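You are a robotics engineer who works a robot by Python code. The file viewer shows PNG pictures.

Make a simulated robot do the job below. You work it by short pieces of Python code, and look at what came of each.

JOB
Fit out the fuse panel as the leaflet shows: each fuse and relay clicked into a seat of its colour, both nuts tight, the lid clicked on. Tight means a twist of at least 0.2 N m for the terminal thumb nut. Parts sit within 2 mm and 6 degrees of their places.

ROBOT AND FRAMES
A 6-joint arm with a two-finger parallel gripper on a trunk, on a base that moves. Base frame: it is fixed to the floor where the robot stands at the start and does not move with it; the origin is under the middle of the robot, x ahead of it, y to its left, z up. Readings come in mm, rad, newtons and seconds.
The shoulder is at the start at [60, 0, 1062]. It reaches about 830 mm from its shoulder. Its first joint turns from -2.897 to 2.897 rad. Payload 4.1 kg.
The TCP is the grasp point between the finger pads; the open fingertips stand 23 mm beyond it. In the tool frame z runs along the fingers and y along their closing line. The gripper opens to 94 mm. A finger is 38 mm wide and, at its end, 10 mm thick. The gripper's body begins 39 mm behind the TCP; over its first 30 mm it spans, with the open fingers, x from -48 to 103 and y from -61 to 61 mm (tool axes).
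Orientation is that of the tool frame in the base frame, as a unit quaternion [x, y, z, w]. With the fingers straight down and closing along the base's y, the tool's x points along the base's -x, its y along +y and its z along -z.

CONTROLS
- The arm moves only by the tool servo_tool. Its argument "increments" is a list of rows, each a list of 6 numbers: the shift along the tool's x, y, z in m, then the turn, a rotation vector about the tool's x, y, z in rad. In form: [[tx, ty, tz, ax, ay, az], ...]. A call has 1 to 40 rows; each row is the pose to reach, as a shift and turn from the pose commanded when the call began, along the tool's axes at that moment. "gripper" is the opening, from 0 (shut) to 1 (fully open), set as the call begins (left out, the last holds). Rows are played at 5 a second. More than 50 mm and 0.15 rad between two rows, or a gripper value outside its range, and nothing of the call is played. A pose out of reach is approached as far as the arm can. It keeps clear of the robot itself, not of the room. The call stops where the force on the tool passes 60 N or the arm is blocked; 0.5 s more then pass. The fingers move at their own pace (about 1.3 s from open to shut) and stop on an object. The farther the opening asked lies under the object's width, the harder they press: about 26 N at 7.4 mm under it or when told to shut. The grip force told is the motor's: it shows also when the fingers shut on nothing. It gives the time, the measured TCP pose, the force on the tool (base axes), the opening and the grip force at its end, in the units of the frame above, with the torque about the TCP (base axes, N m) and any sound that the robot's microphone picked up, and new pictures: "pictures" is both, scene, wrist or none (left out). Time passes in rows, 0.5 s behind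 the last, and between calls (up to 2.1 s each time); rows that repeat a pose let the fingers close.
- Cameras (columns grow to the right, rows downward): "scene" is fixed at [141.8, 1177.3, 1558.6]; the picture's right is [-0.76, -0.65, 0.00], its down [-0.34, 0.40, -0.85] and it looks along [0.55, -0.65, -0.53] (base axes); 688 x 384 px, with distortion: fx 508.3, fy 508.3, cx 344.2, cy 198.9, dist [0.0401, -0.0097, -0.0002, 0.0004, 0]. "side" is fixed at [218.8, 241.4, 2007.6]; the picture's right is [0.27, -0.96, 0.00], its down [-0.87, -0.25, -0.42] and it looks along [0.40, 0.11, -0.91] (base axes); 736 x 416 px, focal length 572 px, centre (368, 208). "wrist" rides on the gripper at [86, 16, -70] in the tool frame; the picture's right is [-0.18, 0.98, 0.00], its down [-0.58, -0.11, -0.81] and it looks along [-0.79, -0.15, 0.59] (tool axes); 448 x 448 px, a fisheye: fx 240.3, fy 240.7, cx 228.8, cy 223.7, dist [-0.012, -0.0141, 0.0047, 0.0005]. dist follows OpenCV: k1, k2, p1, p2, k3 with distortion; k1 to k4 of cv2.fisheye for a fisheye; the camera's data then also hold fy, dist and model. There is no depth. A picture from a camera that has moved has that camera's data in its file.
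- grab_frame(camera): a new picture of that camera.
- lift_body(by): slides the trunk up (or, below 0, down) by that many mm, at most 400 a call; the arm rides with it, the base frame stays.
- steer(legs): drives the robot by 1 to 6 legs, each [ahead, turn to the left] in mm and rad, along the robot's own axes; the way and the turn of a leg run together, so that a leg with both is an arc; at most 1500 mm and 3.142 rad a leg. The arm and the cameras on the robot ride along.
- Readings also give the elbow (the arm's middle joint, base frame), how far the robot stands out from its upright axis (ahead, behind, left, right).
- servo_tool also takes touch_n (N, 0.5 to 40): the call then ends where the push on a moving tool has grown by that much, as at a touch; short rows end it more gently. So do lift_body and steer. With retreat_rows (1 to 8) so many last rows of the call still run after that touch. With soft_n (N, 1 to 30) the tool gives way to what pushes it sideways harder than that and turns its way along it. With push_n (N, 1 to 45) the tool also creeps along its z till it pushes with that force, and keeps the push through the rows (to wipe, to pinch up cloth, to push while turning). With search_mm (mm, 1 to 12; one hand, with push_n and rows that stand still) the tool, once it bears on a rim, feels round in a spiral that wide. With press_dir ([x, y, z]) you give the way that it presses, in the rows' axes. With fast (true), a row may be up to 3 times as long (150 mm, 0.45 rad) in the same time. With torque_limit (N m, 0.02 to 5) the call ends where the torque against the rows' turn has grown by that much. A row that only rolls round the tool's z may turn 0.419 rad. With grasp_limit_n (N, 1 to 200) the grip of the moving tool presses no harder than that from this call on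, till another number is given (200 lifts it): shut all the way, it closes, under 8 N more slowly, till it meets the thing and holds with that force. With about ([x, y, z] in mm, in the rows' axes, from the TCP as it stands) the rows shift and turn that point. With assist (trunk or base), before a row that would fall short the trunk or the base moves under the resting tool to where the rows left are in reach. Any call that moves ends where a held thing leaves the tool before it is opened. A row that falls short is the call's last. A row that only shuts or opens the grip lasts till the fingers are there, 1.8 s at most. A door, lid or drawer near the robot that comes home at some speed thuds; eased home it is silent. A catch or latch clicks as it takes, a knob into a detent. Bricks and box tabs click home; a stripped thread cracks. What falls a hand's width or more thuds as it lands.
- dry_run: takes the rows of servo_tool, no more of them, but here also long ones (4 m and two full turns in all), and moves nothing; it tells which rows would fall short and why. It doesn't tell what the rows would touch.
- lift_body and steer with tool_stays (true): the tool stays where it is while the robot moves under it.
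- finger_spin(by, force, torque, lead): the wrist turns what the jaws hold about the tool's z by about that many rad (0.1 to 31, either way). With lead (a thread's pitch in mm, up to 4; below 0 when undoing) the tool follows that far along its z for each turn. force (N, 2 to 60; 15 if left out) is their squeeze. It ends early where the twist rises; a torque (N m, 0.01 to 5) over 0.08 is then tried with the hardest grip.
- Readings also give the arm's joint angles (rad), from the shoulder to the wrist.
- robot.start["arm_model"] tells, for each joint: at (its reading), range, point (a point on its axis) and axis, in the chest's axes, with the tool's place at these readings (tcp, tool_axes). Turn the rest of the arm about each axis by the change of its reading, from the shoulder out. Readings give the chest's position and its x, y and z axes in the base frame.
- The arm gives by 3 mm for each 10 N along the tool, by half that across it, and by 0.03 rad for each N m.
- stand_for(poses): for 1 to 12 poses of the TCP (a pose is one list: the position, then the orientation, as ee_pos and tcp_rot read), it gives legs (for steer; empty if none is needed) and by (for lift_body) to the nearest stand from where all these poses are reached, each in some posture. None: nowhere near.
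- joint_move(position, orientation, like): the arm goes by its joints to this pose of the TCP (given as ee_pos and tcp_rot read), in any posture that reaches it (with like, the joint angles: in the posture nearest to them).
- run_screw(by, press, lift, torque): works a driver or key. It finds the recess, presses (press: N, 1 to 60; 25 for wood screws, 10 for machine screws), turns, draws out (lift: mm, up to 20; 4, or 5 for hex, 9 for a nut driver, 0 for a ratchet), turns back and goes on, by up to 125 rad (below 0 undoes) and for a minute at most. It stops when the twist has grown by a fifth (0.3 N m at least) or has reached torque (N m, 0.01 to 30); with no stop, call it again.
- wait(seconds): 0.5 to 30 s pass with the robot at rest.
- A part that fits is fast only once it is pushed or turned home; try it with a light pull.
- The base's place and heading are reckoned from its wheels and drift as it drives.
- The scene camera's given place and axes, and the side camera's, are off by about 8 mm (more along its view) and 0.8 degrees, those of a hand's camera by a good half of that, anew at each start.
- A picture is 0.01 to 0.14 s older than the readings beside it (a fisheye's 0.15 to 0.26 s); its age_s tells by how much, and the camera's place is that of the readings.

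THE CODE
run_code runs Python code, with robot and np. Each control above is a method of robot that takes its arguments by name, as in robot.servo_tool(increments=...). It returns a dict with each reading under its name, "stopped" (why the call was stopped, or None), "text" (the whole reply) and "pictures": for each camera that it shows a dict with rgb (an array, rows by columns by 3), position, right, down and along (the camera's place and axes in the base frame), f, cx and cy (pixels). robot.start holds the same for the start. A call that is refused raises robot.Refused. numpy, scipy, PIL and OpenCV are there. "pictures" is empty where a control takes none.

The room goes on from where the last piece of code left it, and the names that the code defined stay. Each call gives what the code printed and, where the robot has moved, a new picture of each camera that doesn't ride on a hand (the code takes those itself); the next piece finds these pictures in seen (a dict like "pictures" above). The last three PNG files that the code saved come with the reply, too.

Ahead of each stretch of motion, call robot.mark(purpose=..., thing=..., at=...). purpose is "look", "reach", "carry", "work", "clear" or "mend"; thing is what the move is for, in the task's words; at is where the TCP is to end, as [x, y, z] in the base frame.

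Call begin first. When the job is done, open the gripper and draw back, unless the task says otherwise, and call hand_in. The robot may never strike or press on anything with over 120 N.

Request:
begin()

```text
The code runs in /workdir/runs/start0.
time_s: 0.0
ee_pos: [406.6, -137.0, 1203.2]
tcp_rot: [0.0, 1.0, 0.0, 0.0]
wrist_force: [-0.1, 0.0, 0.1]
torque: [0.02, -0.01, 0.01]
grip_width: 94.2
gripper_force: 0.2
joint angles: [0.375, -0.009, 0.0, 1.674, 0.0, 1.477, -0.375]
elbow: [90.5, -11.9, 1376.0]
trunk travel left (down, up): [-492.0, 98.0]
robot x, y, heading: [-1.2, 4.5, 0.001]
stands out: [454.0, 255.0, 276.0, 268.0]
chest position: [-0.9, -1.1, 1062.6]
chest axes: [[1.0, 0.0, 0.0], [0.0, 1.0, 0.0], [0.0, 0.0, 1.0]]
at 0 s; pictures: scene, side
```

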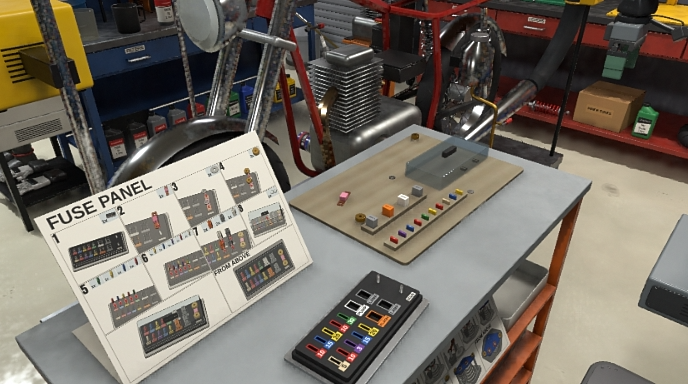

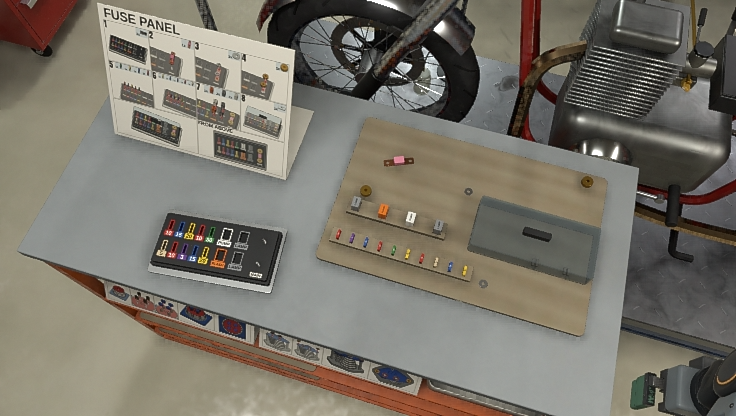

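```python
import numpy as np, cv2
from PIL import Image
print(robot.start.keys())
print(robot.start['text'])
print(robot.start['arm_model'])
for k,v in robot.start['pictures'].items():
    print(k, {a:b for a,b in v.items() if a!='rgb'})
def save(img,name,box=None,s=1):
    im=Image.fromarray(np.asarray(img).astype(np.uint8))
    if box: im=im.crop(box)
    im=im.resize((int(im.width*s),int(im.height*s)),Image.LANCZOS)
    im.save(name)
w=robot.grab_frame(camera='wrist')
print(w.keys()); print(w['text'])
P=robot.start['pictures']
save(P['scene']['rgb'],'a.png',(20,120,330,384),4)
save(P['side']['rgb'],'b.png',(300,100,620,345),4)
save(w['pictures']['wrist']['rgb'],'c.png',None,2)
print({a:b for a,b in w['pictures']['wrist'].items() if a!='rgb'})
```

```text
dict_keys(['stopped', 'text', 'time_s', 'ee_pos', 'tcp_rot', 'wrist_force', 'torque', 'grip_width', 'gripper_force', 'joint angles', 'elbow', 'trunk travel left (down, up)', 'robot x, y, heading', 'stands out', 'chest position', 'chest axes', 'pictures', 'arm_model'])
time_s: 0.0
ee_pos: [406.6, -137.0, 1203.2]
tcp_rot: [0.0, 1.0, 0.0, 0.0]
wrist_force: [-0.1, 0.0, 0.1]
torque: [0.02, -0.01, 0.01]
grip_width: 94.2
gripper_force: 0.2
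joint angles: [0.375, -0.009, 0.0, 1.674, 0.0, 1.477, -0.375]
elbow: [90.5, -11.9, 1376.0]
trunk travel left (down, up): [-492.0, 98.0]
robot x, y, heading: [-1.2, 4.5, 0.001]
stands out: [454.0, 255.0, 276.0, 268.0]
chest position: [-0.9, -1.1, 1062.6]
chest axes: [[1.0, 0.0, 0.0], [0.0, 1.0, 0.0], [0.0, 0.0, 1.0]]
{'at': [0.37577, -0.00942, 0.0, 1.6736, 0.0, 1.47742, -0.37577], 'range': [[-2.86234, 2.86234], [-1.46608, 2.05949], [0.0, 0.0], [0.03491, 2.56563], [-2.86234, 2.86234], [-2.00713, 2.00713], [-3.00197, 3.00197]], 'point': [[60.0, 0.0, -160.8], [60.0, 0.0, 0.1], [59.2, 0.3, 93.7], [91.0, -12.3, 312.6], [193.9, -52.9, 338.6], [406.1, -136.6, 317.2], [406.1, -136.6, 247.2]], 'axis': [[0.0, 0.0, -1.0], [0.367, 0.9302, 0.0], [0.0, 0.0, 0.0], [0.367, 0.9302, 0.0], [0.9262, -0.3654, -0.0932], [0.367, 0.9302, 0.0], [0.0, 0.0, -1.0]], 'slides': [False, False, False, False, False, False, False], 'tcp': [406.1, -136.6, 140.2], 'tool_axes': [[-1.0, 0.0001, 0.0], [0.0001, 1.0, 0.0], [0.0, 0.0, -1.0]]}
scene {'position': array([ 141.8, 1177.3, 1558.6]), 'right': array([-0.7599, -0.65  ,  0.    ]), 'down': array([-0.3418,  0.3997, -0.8505]), 'along': array([ 0.5528, -0.6464, -0.5259]), 'f': 508.3, 'cx': 344.2, 'cy': 198.9, 'fy': 508.3, 'dist': array([ 0.0401, -0.0097, -0.0002,  0.0004,  0.    ]), 'model': 'radial', 'age_s': 0.074}
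wrist {'position': array([ 319.8, -119. , 1271.9]), 'right': array([ 1.840e-01,  9.829e-01, -7.000e-04]), 'down': array([ 0.5814, -0.1083,  0.8064]), 'along': array([ 0.7926, -0.1488, -0.5914]), 'f': 240.3, 'cx': 228.8, 'cy': 223.7, 'fy': 240.7, 'dist': array([-0.012 , -0.0141,  0.0047,  0.0005]), 'model': 'fisheye', 'age_s': 0.204}
side {'position': array([ 218.8,  241.4, 2007.6]), 'right': array([ 0.2738, -0.9618,  0.    ]), 'down': array([-0.8749, -0.2491, -0.4153]), 'along': array([ 0.3994,  0.1137, -0.9097]), 'f': 571.5, 'cx': 368.0, 'cy': 208.0, 'age_s': 0.041}
dict_keys(['stopped', 'text', 'taken', 'pictures'])
taken
{'position': array([ 319.8, -119. , 1271.9]), 'right': array([ 1.840e-01,  9.829e-01, -7.000e-04]), 'down': array([ 0.5814, -0.1083,  0.8064]), 'along': array([ 0.7926, -0.1488, -0.5914]), 'f': 240.3, 'cx': 228.8, 'cy': 223.7, 'fy': 240.7, 'dist': array([-0.012 , -0.0141,  0.0047,  0.0005]), 'model': 'fisheye', 'age_s': 0.204}
at 0 s; pictures: a.png, b.png, c.png
```

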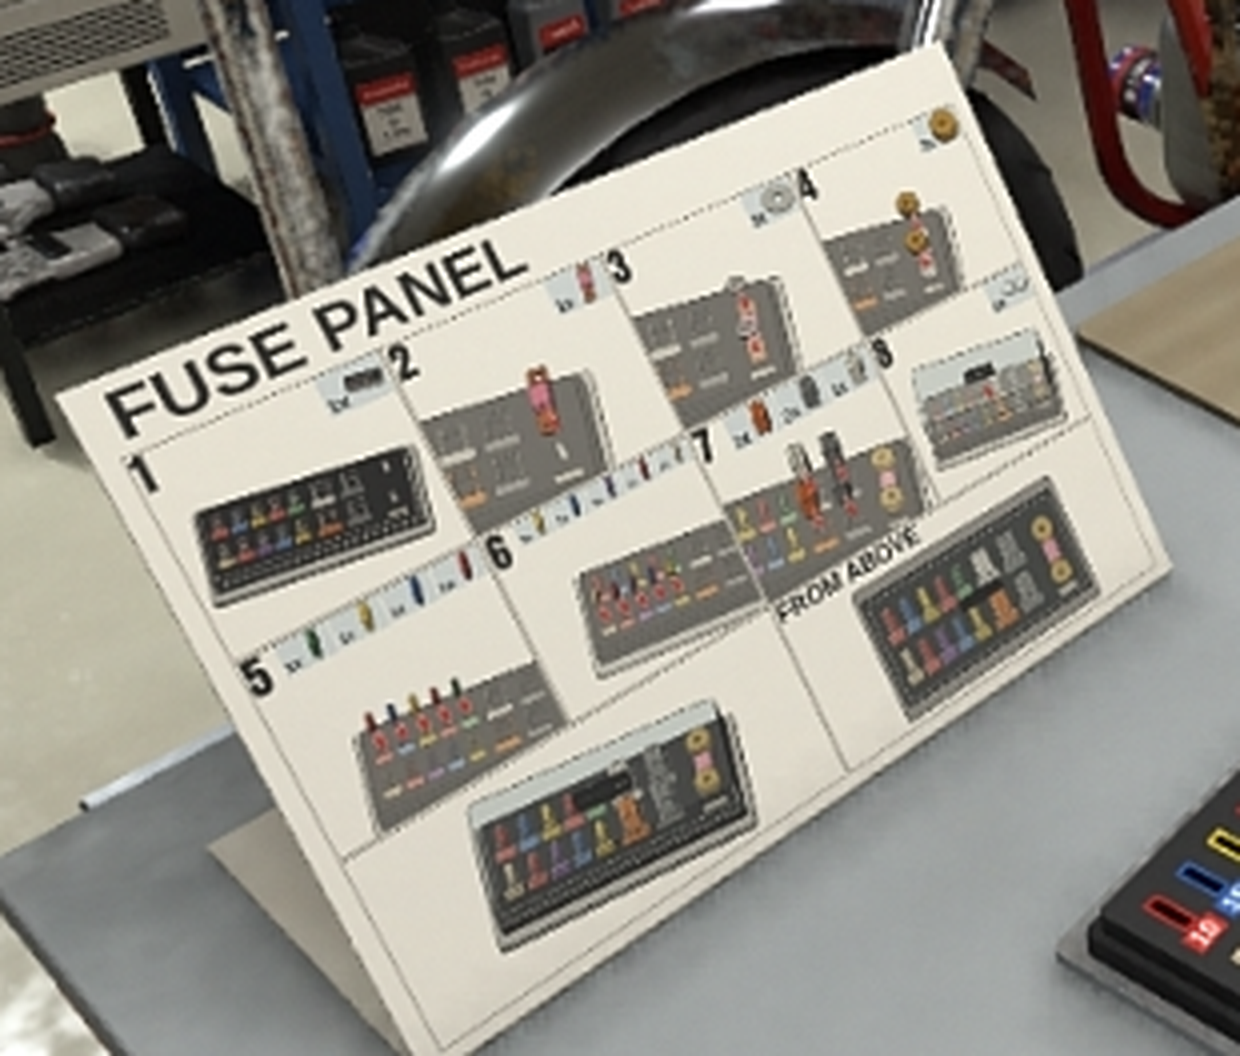

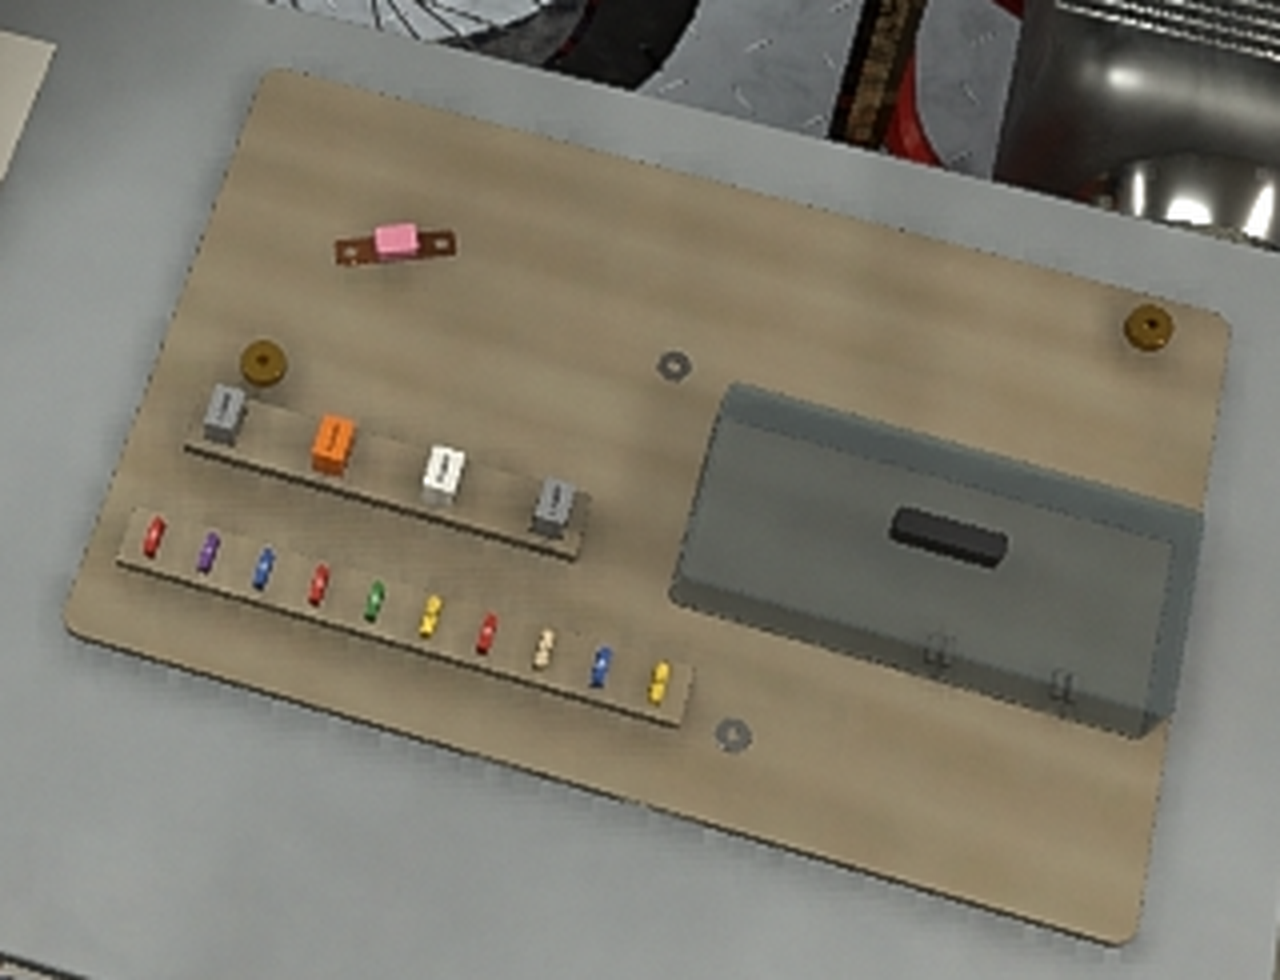

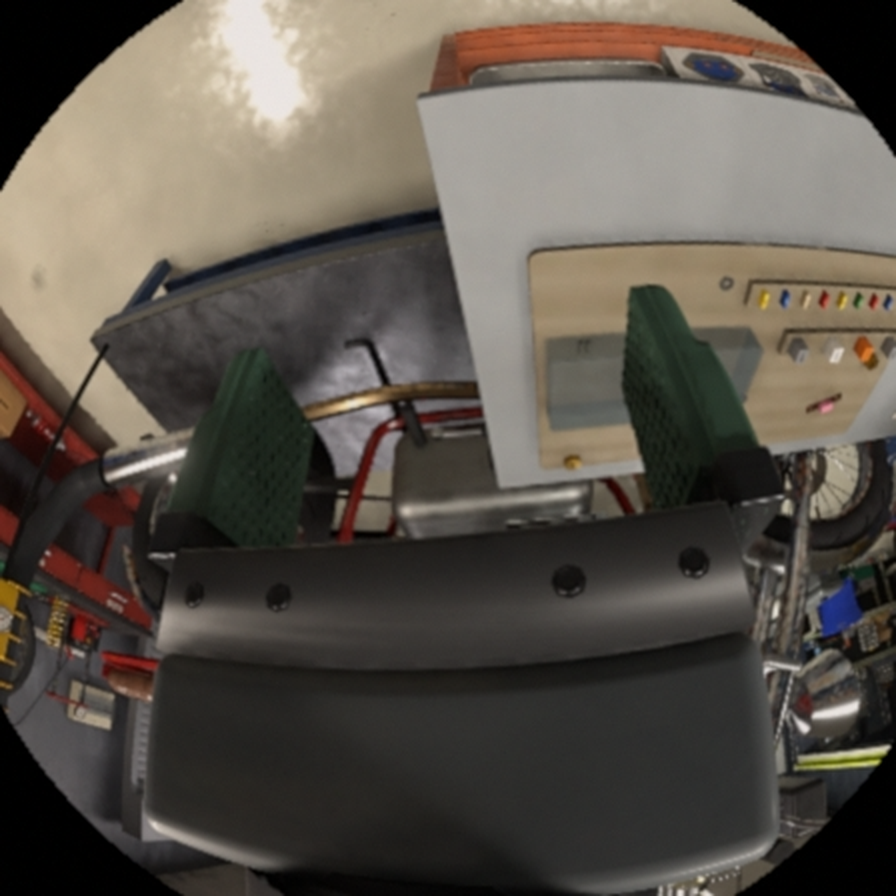

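```python
def avg(cam,n=8):
    ims=[]
    for i in range(n):
        p=robot.grab_frame(camera=cam)['pictures'][cam]
        ims.append(p['rgb'].astype(float))
    q=dict(p); q['rgb']=np.mean(ims,0)
    print(cam,'noise',np.std(ims,0).mean())
    return q
S0=avg('scene'); D0=avg('side'); W0=avg('wrist')
save(D0['rgb'],'a.png',(140,195,300,305),8)
save(S0['rgb'],'b.png',(275,260,440,384),8)
save(S0['rgb'],'c.png',(280,115,535,275),5)
```

```text
scene noise 0.7143482079198548
side noise 0.6995124618786401
wrist noise 3.453709391146377
at 0 s; pictures: a.png, b.png, c.png
```

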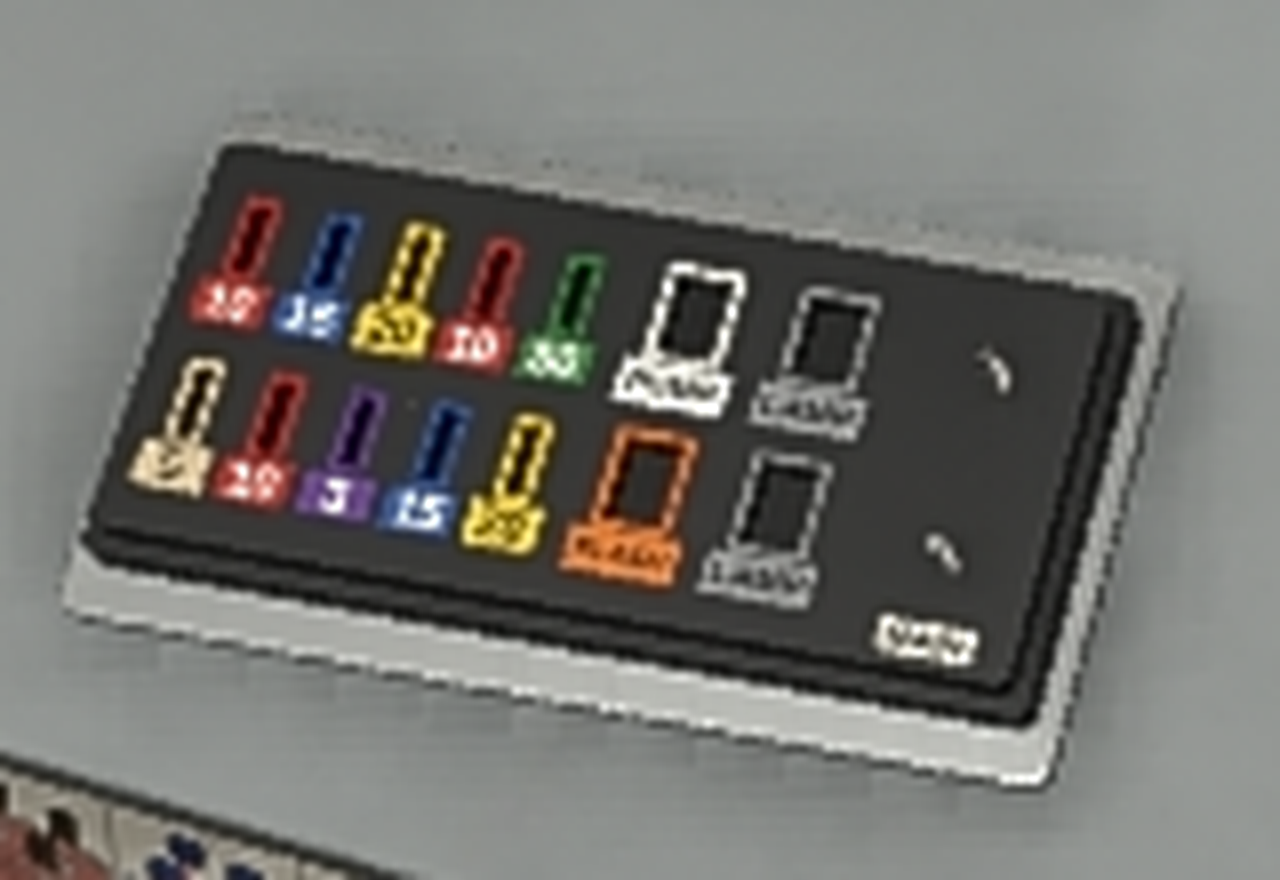

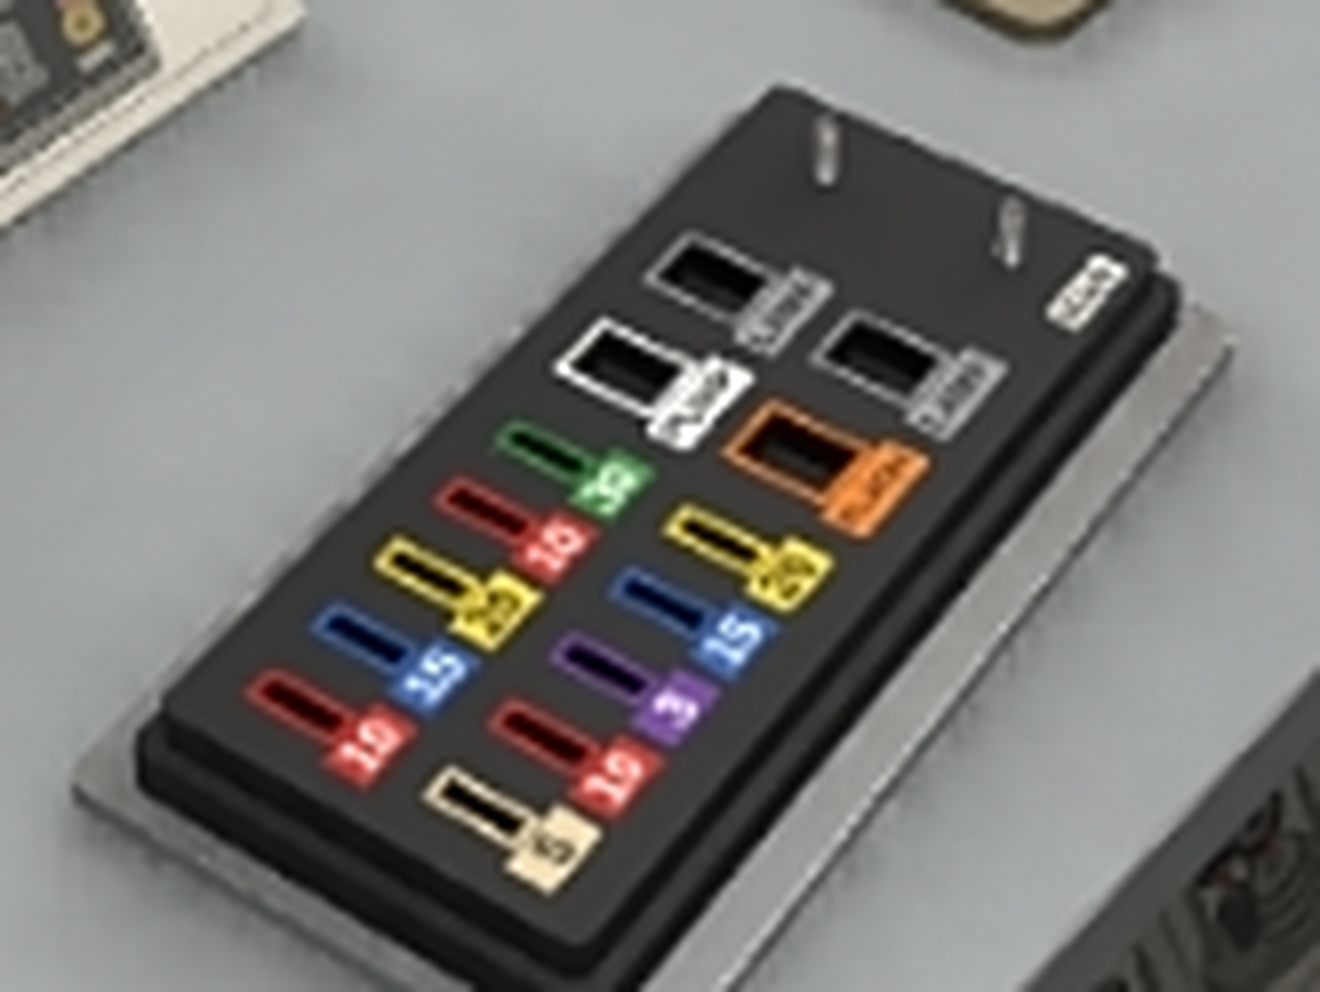

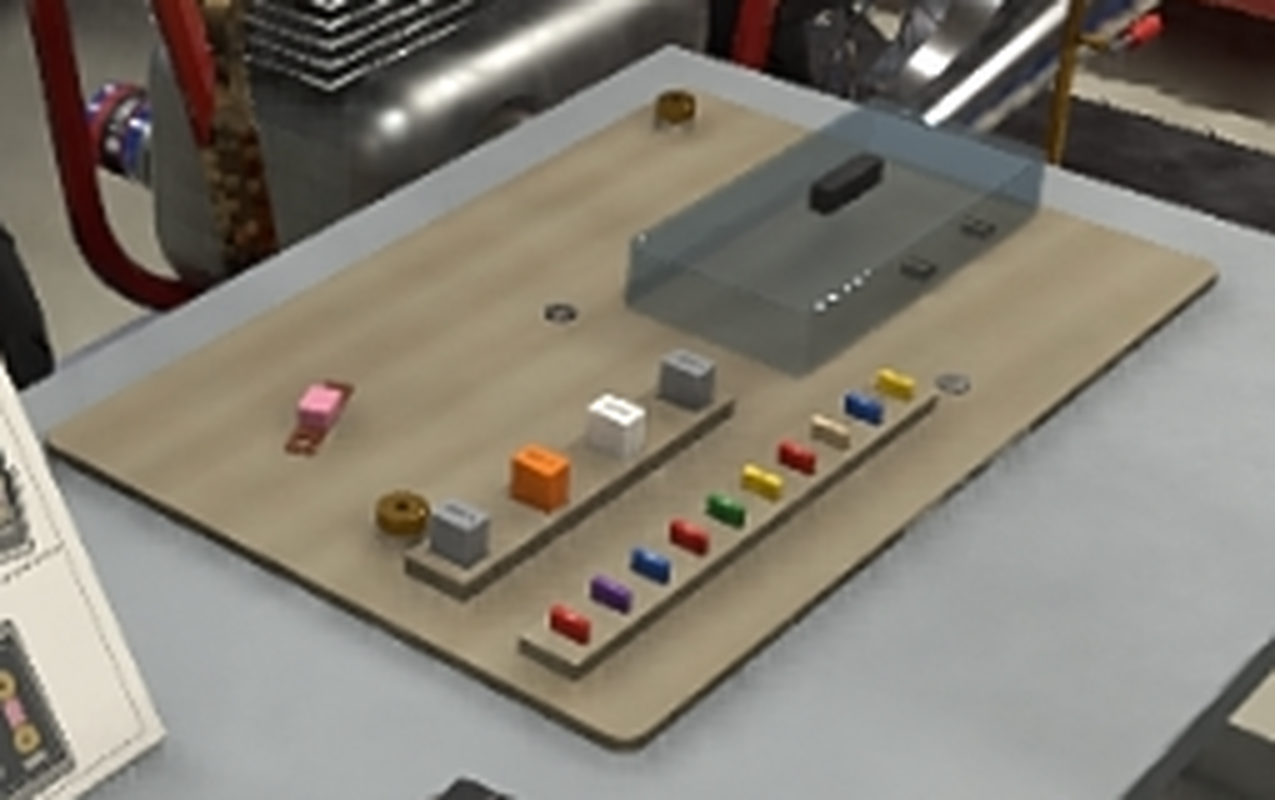

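```python
def rect(img,quad,size,name):
    H=cv2.getPerspectiveTransform(np.float32([[0,0],[size[0],0],[size[0],size[1]],[0,size[1]]]),np.float32(quad))
    o=cv2.warpPerspective(img.astype(np.float32),H,size,flags=cv2.INTER_LANCZOS4|cv2.WARP_INVERSE_MAP)
    Image.fromarray(np.clip(o,0,255).astype(np.uint8)).save(name)
rect(S0['rgb'],[[33.5,218.5],[255.5,130],[313,262],[127,388]],(1500,1060),'a.png')
rect(D0['rgb'],[[98,2],[294,50],[286,179],[114,133]],(1500,1060),'b.png')
```

```text
at 0 s; pictures: a.png, b.png
```

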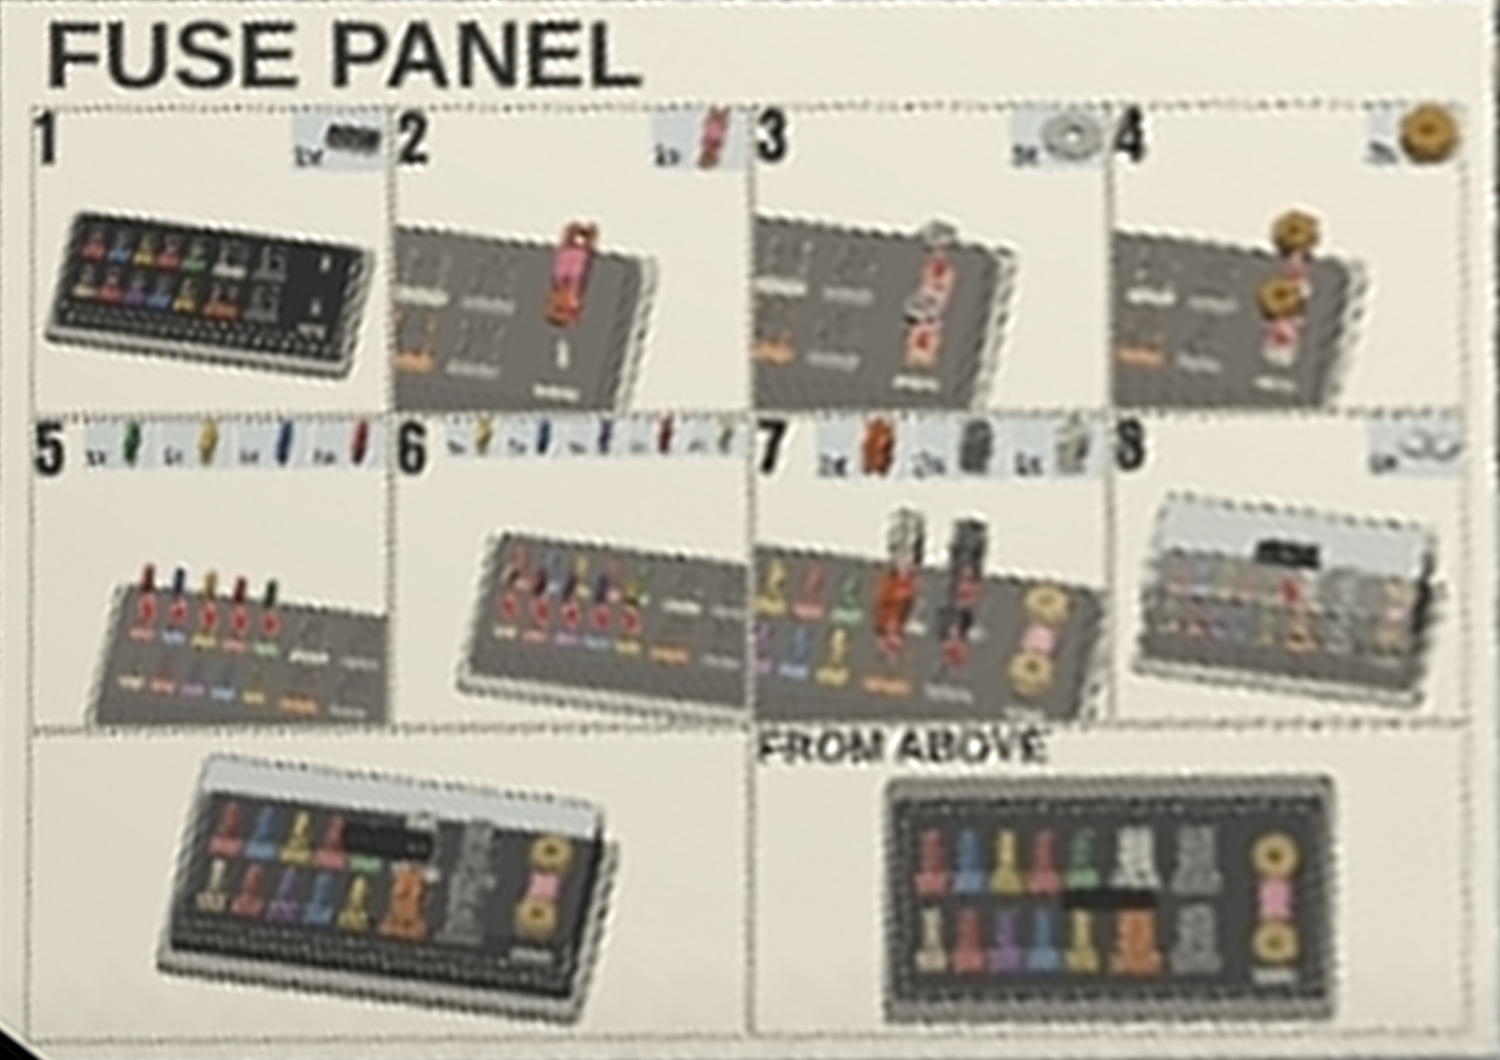

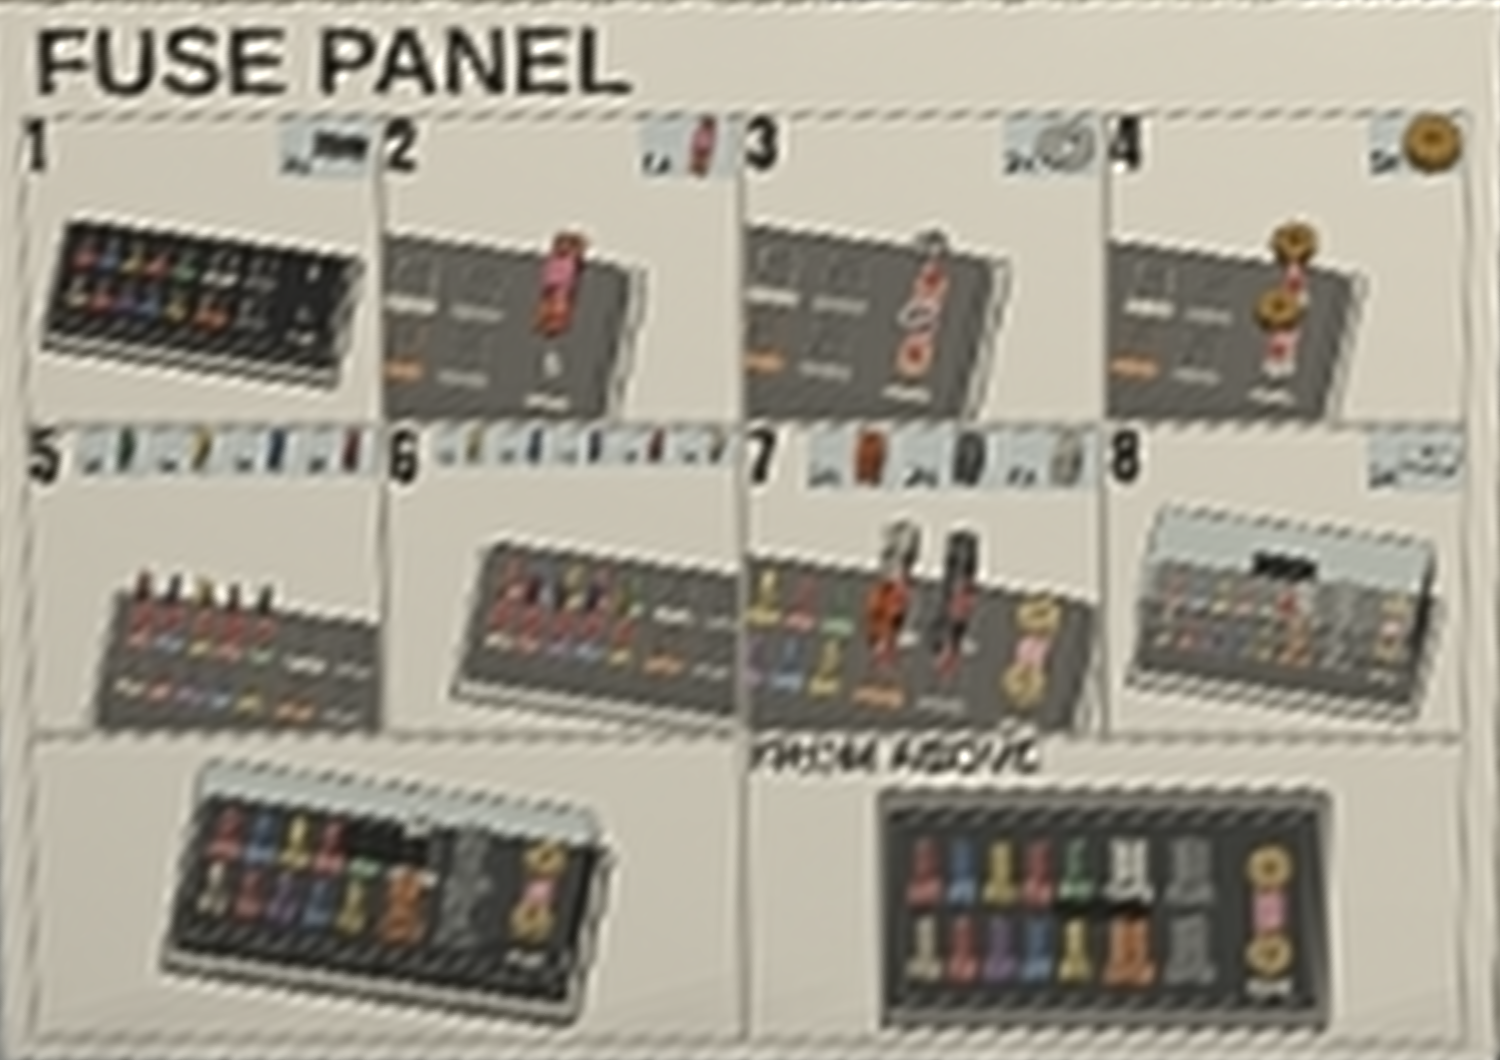

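```python
from scipy.spatial.transform import Rotation as Rot
from scipy.optimize import least_squares
def camR(c): 
    R=np.array([c['right'],c['down'],c['along']],float)
    u,_,vt=np.linalg.svd(R); return u@vt
def proj(c,X):
    X=np.atleast_2d(np.asarray(X,float))
    p=(X-c['position'])@camR(c).T
    fx=c['f']; fy=c.get('fy',fx); m=c.get('model')
    if m=='fisheye':
        r=np.hypot(p[:,0],p[:,1]); th=np.arctan2(r,p[:,2]); k=c['dist']
        td=th*(1+k[0]*th**2+k[1]*th**4+k[2]*th**6+k[3]*th**8)
        s=td/np.maximum(r,1e-9); x=p[:,0]*s; y=p[:,1]*s
    else:
        x=p[:,0]/p[:,2]; y=p[:,1]/p[:,2]
        if m=='radial':
            k1,k2,p1,p2,k3=c['dist']; r2=x*x+y*y; g=1+k1*r2+k2*r2**2+k3*r2**3
            x,y=x*g+2*p1*x*y+p2*(r2+2*x*x), y*g+p1*(r2+2*y*y)+2*p2*x*y
    return np.stack([fx*x+c['cx'],fy*y+c['cy']],1)
def ray(c,uv):
    uv=np.atleast_2d(np.asarray(uv,float)); fx=c['f']; fy=c.get('fy',fx); m=c.get('model')
    x=(uv[:,0]-c['cx'])/fx; y=(uv[:,1]-c['cy'])/fy
    if m=='fisheye':
        td=np.hypot(x,y); th=td.copy(); k=c['dist']
        for i in range(20): th=td/(1+k[0]*th**2+k[1]*th**4+k[2]*th**6+k[3]*th**8)
        s=np.sin(th)/np.maximum(td,1e-9); d=np.stack([x*s,y*s,np.cos(th)],1)
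    else:
        if m=='radial':
            q=cv2.undistortPoints(np.stack([x,y],1)[:,None,:],np.eye(3),np.array(c['dist']))[:,0]; x,y=q[:,0],q[:,1]
        d=np.stack([x,y,np.ones_like(x)],1); d/=np.linalg.norm(d,axis=1)[:,None]
    return d@camR(c)
def onz(c,uv,z):
    d=ray(c,uv); t=(z-c['position'][2])/d[:,2]; return (c['position']+d*t[:,None]).squeeze()
def tri(obs):
    A=np.zeros((3,3)); b=np.zeros(3)
    for c,uv in obs:
        d=ray(c,uv)[0]; M=np.eye(3)-np.outer(d,d); A+=M; b+=M@c['position']
    X=np.linalg.solve(A,b)
    return X,[np.round(proj(c,X)[0]-uv,1) for c,uv in obs]
np.set_printoptions(precision=2,suppress=True,linewidth=160)
def un(p,box,s): return np.array([box[0]+(p[0]+.5)/s-.5,box[1]+(p[1]+.5)/s-.5])
dP=lambda p:un(p,(140,195),8); sP=lambda p:un(p,(275,260),8)
dB=lambda p:un(p,(300,100),4); sB=lambda p:un(p,(280,115),5)
pts={'b10':(dP((252,238)),sP((303,706))),'b15':(dP((333,253)),sP((366,641))),'b20':(dP((414,265)),sP((428,573))),'b10b':(dP((495,280)),sP((488,510))),'b30':(dP((577,294)),sP((546,450))),
'f5':(dP((196,398)),sP((480,805))),'f10':(dP((277,412)),sP((543,737))),'f3':(dP((358,427)),sP((604,667))),'f15':(dP((441,441)),sP((664,600))),'f20':(dP((524,455)),sP((720,538))),
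'pump':(dP((697,315)),sP((624,365))),'lampb':(dP((832,339)),sP((712,277))),'flash':(dP((646,479)),sP((797,448))),'lampf':(dP((782,504)),sP((881,356))),
'studb_top':(dP((984,353)),sP((828,122))),'studb_bot':(dP((1003,385)),sP((826,180))),'studf_top':(dP((934,540)),sP((1015,203))),'studf_bot':(dP((956,568)),sP((1010,260))),
'main':(dB((396,238)),sB((320,400))),'mh1':(dB((350,251)),sB((302,443))),'wash1':(dB((674,366)),sB((560,314))),'wash2':(dB((733,735)),sB((953,384))),
'nut1':(dB((262,360)),sB((403,506))),'nut2':(dB((1151,324)),sB((676,99))),
'r1':(dB((226,405)),sB((459,512))),'r2':(dB((335,437)),sB((541,458))),'r3':(dB((445,467)),sB((616,407))),'r4':(dB((555,499)),sB((687,361))),
'F0':(dB((154,533)),sB((571,616))),'F9':(dB((660,680)),sB((896,377))),'handle':(dB((950,532)),sB((847,174))),
'boardc':(dB((68,625)),sB((627,745))),'boardc2':(dB((1132,940)),sB((1218,270))),'boardc3':(dB((268,70)),sB((48,440))),
'tablec':((638,168),(591,183)) if 0 else (np.array([638.,168]),sB((668,45))),
'leafTR':(np.array([294.,50]),np.array([255.5,130])),'leafBR':(np.array([286.,179]),np.array([313.,262])),'leafTL':(np.array([98.,2]),np.array([33.5,218.5]))}
T0={}
for k,(a,b) in pts.items():
    X,e=tri([(D0,a),(S0,b)]); T0[k]=X; print(k,X,e)
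```

```text
b10 [557.39 766.11 907.88] [array([-0. , -2.1]), array([2.2, 1.5])]
b15 [559.67 744.43 907.16] [array([-0. , -2.2]), array([2.3, 1.5])]
b20 [562.09 722.4  907.86] [array([-0. , -2.2]), array([2.2, 1.5])]
b10b [564.12 700.48 907.95] [array([-0. , -2.3]), array([2.3, 1.5])]
b30 [566.39 678.5  907.76] [array([-0. , -2.3]), array([2.3, 1.5])]
f5 [512.54 761.53 907.94] [array([ 0.1, -2.3]), array([2.5, 1.6])]
f10 [514.64 739.99 907.59] [array([ 0.1, -2.2]), array([2.3, 1.5])]
f3 [516.55 718.12 908.17] [array([ 0.1, -2.3]), array([2.4, 1.5])]
f15 [518.68 695.96 908.44] [array([ 0.1, -2.2]), array([2.3, 1.5])]
f20 [520.99 674.15 908.06] [array([ 0.1, -2.2]), array([2.2, 1.4])]
pump [570.   646.59 907.44] [array([-0. , -2.5]), array([2.4, 1.6])]
lampb [573.39 610.55 907.01] [array([ 0. , -2.5]), array([2.3, 1.5])]
flash [524.18 641.97 907.87] [array([ 0.1, -2.5]), array([2.5, 1.6])]
lampf [527.56 606.25 907.43] [array([ 0.1, -2.6]), array([2.5, 1.5])]
studb_top [574.51 565.95 924.63] [array([ 0. , -2.4]), array([2.2, 1.4])]
studb_bot [574.69 564.29 904.9 ] [array([ 0. , -2.7]), array([2.5, 1.6])]
studf_top [524.11 560.46 924.57] [array([ 0.1, -2.5]), array([2.3, 1.4])]
studf_bot [524.79 558.46 904.84] [array([ 0.1, -2.8]), array([2.7, 1.6])]
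main [846.29 349.41 895.66] [array([-0.2, -2.3]), array([1.7, 1.2])]
mh1 [837.32 373.24 885.12] [array([-0.2, -2.4]), array([1.8, 1.2])]
wash1 [817.25 183.59 884.59] [array([-0.1, -2.6]), array([1.8, 1.2])]
wash2 [620.18 111.71 884.65] [array([ 0. , -3.2]), array([2.3, 1.2])]
nut1 [751.77 399.89 898.34] [array([-0.1, -2.4]), array([1.9, 1.2])]
nut2 [907.01 -60.91 898.93] [array([-0.1, -3. ]), array([1.8, 1.2])]
r1 [712.6  408.32 916.28] [array([-0.1, -2.5]), array([2. , 1.3])]
r2 [710.67 348.03 916.65] [array([-0.1, -2.7]), array([2.1, 1.3])]
r3 [709.76 288.24 917.14] [array([-0.1, -2.8]), array([2.1, 1.3])]
r4 [708.12 228.97 916.98] [array([-0.1, -2.9]), array([2.1, 1.3])]
F0 [637.21 425.37 903.56] [array([-0. , -2.5]), array([2.1, 1.3])]
F9 [631.31 155.14 904.24] [array([ 0., -3.]), array([2.2, 1.2])]
handle [735.95  33.07 937.8 ] [array([-0.1, -3. ]), array([2. , 1.1])]
boardc [584.11 457.12 879.76] [array([ 0. , -2.5]), array([2.2, 1.3])]
boardc2 [571.45 -97.76 882.47] [array([-0. , -3.2]), array([2.1, 0.9])]
boardc3 [939.88 450.44 882.93] [array([-0.2, -1.6]), array([1.2, 0.9])]
tablec [ 985.82 -173.2   875.38] [array([-0.1, -3.3]), array([1.9, 1.2])]
leafTR [ 884.21  578.79 1138.78] [array([-0.3, -1.5]), array([1.1, 0.9])]
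leafBR [736.32 578.67 879.38] [array([-0.1, -1.7]), array([1.5, 1. ])]
leafTL [ 891.46  996.94 1137.27] [array([-0.5, -1. ]), array([1.3, 0.9])]
at 0 s; pictures: none, as the robot has not moved
```

```python
for uv in [(19,252),(300,333),(560,405),(638,168),(612,410)]:
    print(uv,onz(D0,uv,877))
for uv in [(591,183),(500,282),(410,380),(15,338)]:
    print('scene',uv,onz(S0,uv,877))
q=[0,1,0,0]
for name,ps in {'main':[[846,349,905]],'nut2':[[907,-61,905]],'all_but':[[846,349,905],[817,184,900],[557,766,930],[736,33,950]],'all':[[846,349,905],[907,-61,905],[557,766,930]],'n2+stud':[[907,-61,905],[524,560,930]]}.items():
    r=robot.stand_for(poses=[p+q for p in ps]); print(name,r['text'])
save(S0['rgb'],'a.png',(380,150,688,384),4)
save(D0['rgb'],'b.png',(0,200,736,416),2)
save(W0['rgb'],'c.png',(180,0,448,260),4)
```

```text
(19, 252) [ 416.72 1060.07  877.  ]
(300, 333) [417.08 437.64 877.  ]
(560, 405) [422.63 -75.68 877.  ]
(638, 168) [ 976.3  -173.61  877.  ]
(612, 410) [ 440.4  -170.58  877.  ]
scene (591, 183) [ 411.73 -147.97  877.  ]
scene (500, 282) [414.13 377.46 877.  ]
scene (410, 380) [416.88 692.56 877.  ]
scene (15, 338) [ 995.08 1064.98  877.  ]
main legs: None
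by: None
nut2 legs: [[0.0, -0.709], [691.5, 0.0], [0.0, 0.709]]
by: 0.0
all_but legs: None
by: None
all legs: None
by: None
n2+stud legs: None
by: None
at 0 s; pictures: scene, side, a.png, b.png, c.png
```

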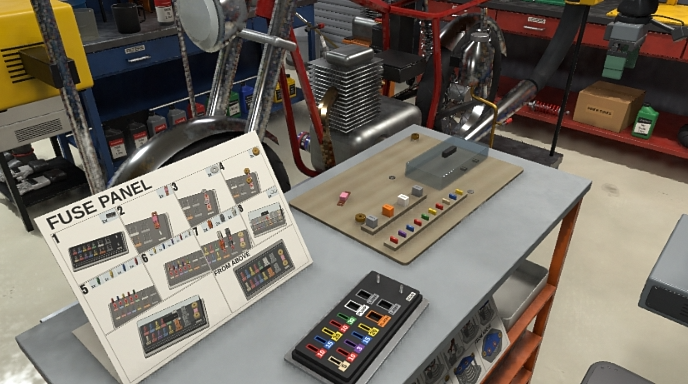

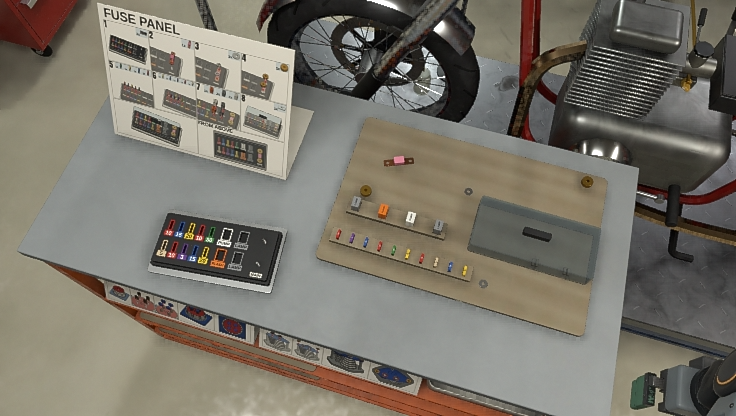

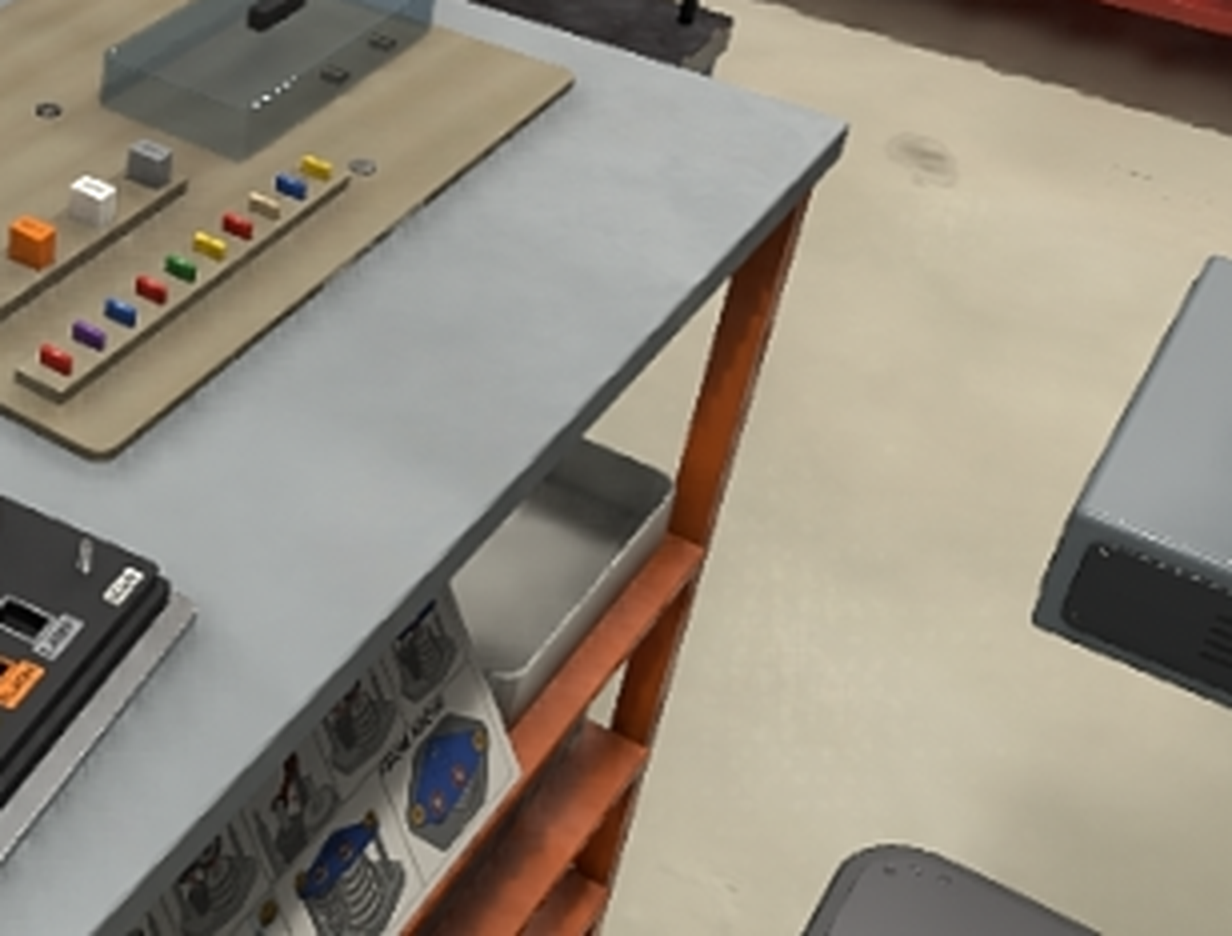

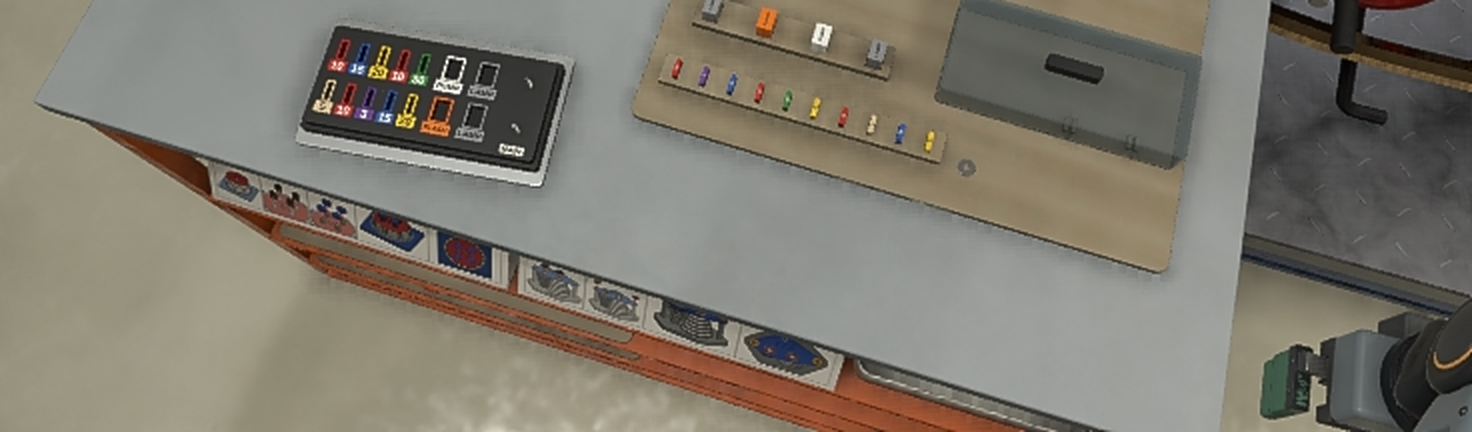

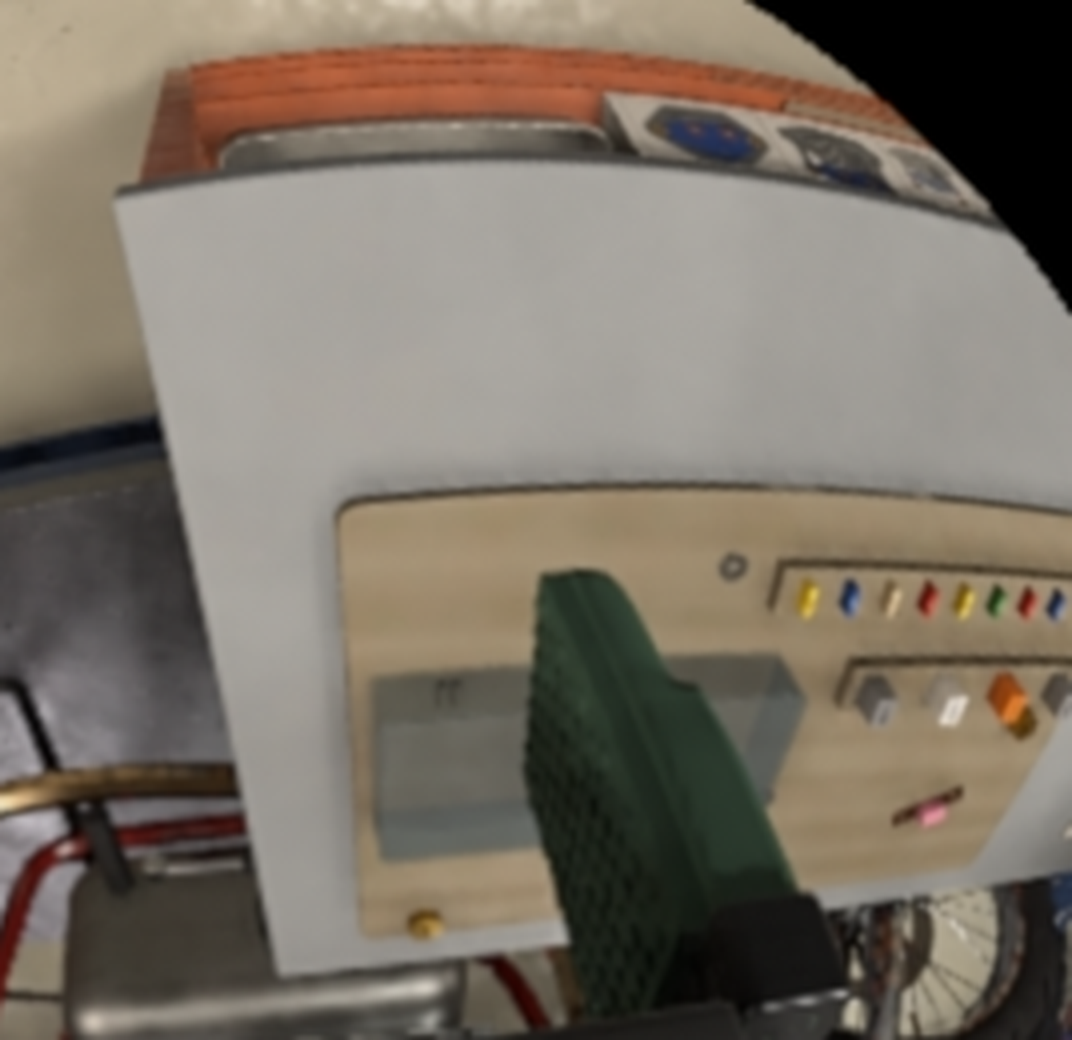

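```python
sC=lambda p:un(p,(380,150),4)
def res(v):
    x,w,z=v
    return np.r_[proj(S0,[x,w,z])[0]-sC((1080,515)),proj(S0,[x,-w,z])[0]-sC((1213,258))]
r=least_squares(res,[150,150,900]); print('trunk box',r.x,r.fun)
for z in [100,150,200,250,300,350]:
    print(z,onz(S0,sC((865,835)),z),onz(S0,sC((808,930)),z),onz(S0,sC((1090,930)),z))
for z in [700,750,780,800,820]: print('box bottom',z,onz(S0,sC((1036,620)),z))
def qdown(yaw,lean=0):
    R=Rot.from_euler('z',yaw)*Rot.from_euler('y',-lean)*Rot.from_quat([0,1,0,0]); return list(R.as_quat())
for x in [740,760,780,800,810,820,830,840,850]:
    r=robot.stand_for(poses=[[x,349,905]+q]); print(x,r['text'].replace('\n',' '))
for yaw in [-1.2,0,1.2]:
  for lean in [0,.1,.2,.3]:
    r=robot.stand_for(poses=[[846,349,905]+qdown(yaw,lean)]); print(yaw,lean,r['text'].replace('\n',' '))
```

```text
trunk box [195.76 154.83 866.  ] [-0.69 -0.38  0.82  0.45]
100 [ 281.11 -375.03  100.  ] [ 283.88 -237.41  100.  ] [ 105.3 -394.6  100. ]
150 [ 276.34 -321.82  150.  ] [ 279.01 -188.91  150.  ] [ 106.55 -340.71  150.  ]
200 [ 271.56 -268.6   200.  ] [ 274.14 -140.42  200.  ] [ 107.8  -286.83  200.  ]
250 [ 266.79 -215.39  250.  ] [269.27 -91.92 250.  ] [ 109.06 -232.95  250.  ]
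300 [ 262.01 -162.18  300.  ] [264.4  -43.43 300.  ] [ 110.31 -179.06  300.  ]
350 [ 257.23 -108.96  350.  ] [259.53   5.07 350.  ] [ 111.56 -125.18  350.  ]
box bottom 700 [201.37  30.51 700.  ]
box bottom 750 [197.9   97.29 750.  ]
box bottom 780 [195.82 137.36 780.  ]
box bottom 800 [194.43 164.07 800.  ]
box bottom 820 [193.04 190.79 820.  ]
740 legs: [[0.0, 1.326], [309.2, 0.0], [0.0, -1.326]] by: 0.0
760 legs: None by: None
780 legs: None by: None
800 legs: None by: None
810 legs: None by: None
820 legs: None by: None
830 legs: None by: None
840 legs: None by: None
850 legs: None by: None
-1.2 0 legs: None by: None
-1.2 0.1 legs: None by: None
-1.2 0.2 legs: None by: None
-1.2 0.3 legs: None by: None
0 0 legs: None by: None
0 0.1 legs: None by: None
0 0.2 legs: None by: None
0 0.3 legs: None by: None
1.2 0 legs: None by: None
1.2 0.1 legs: None by: None
1.2 0.2 legs: None by: None
1.2 0.3 legs: None by: None
at 0 s; pictures: scene, side
```

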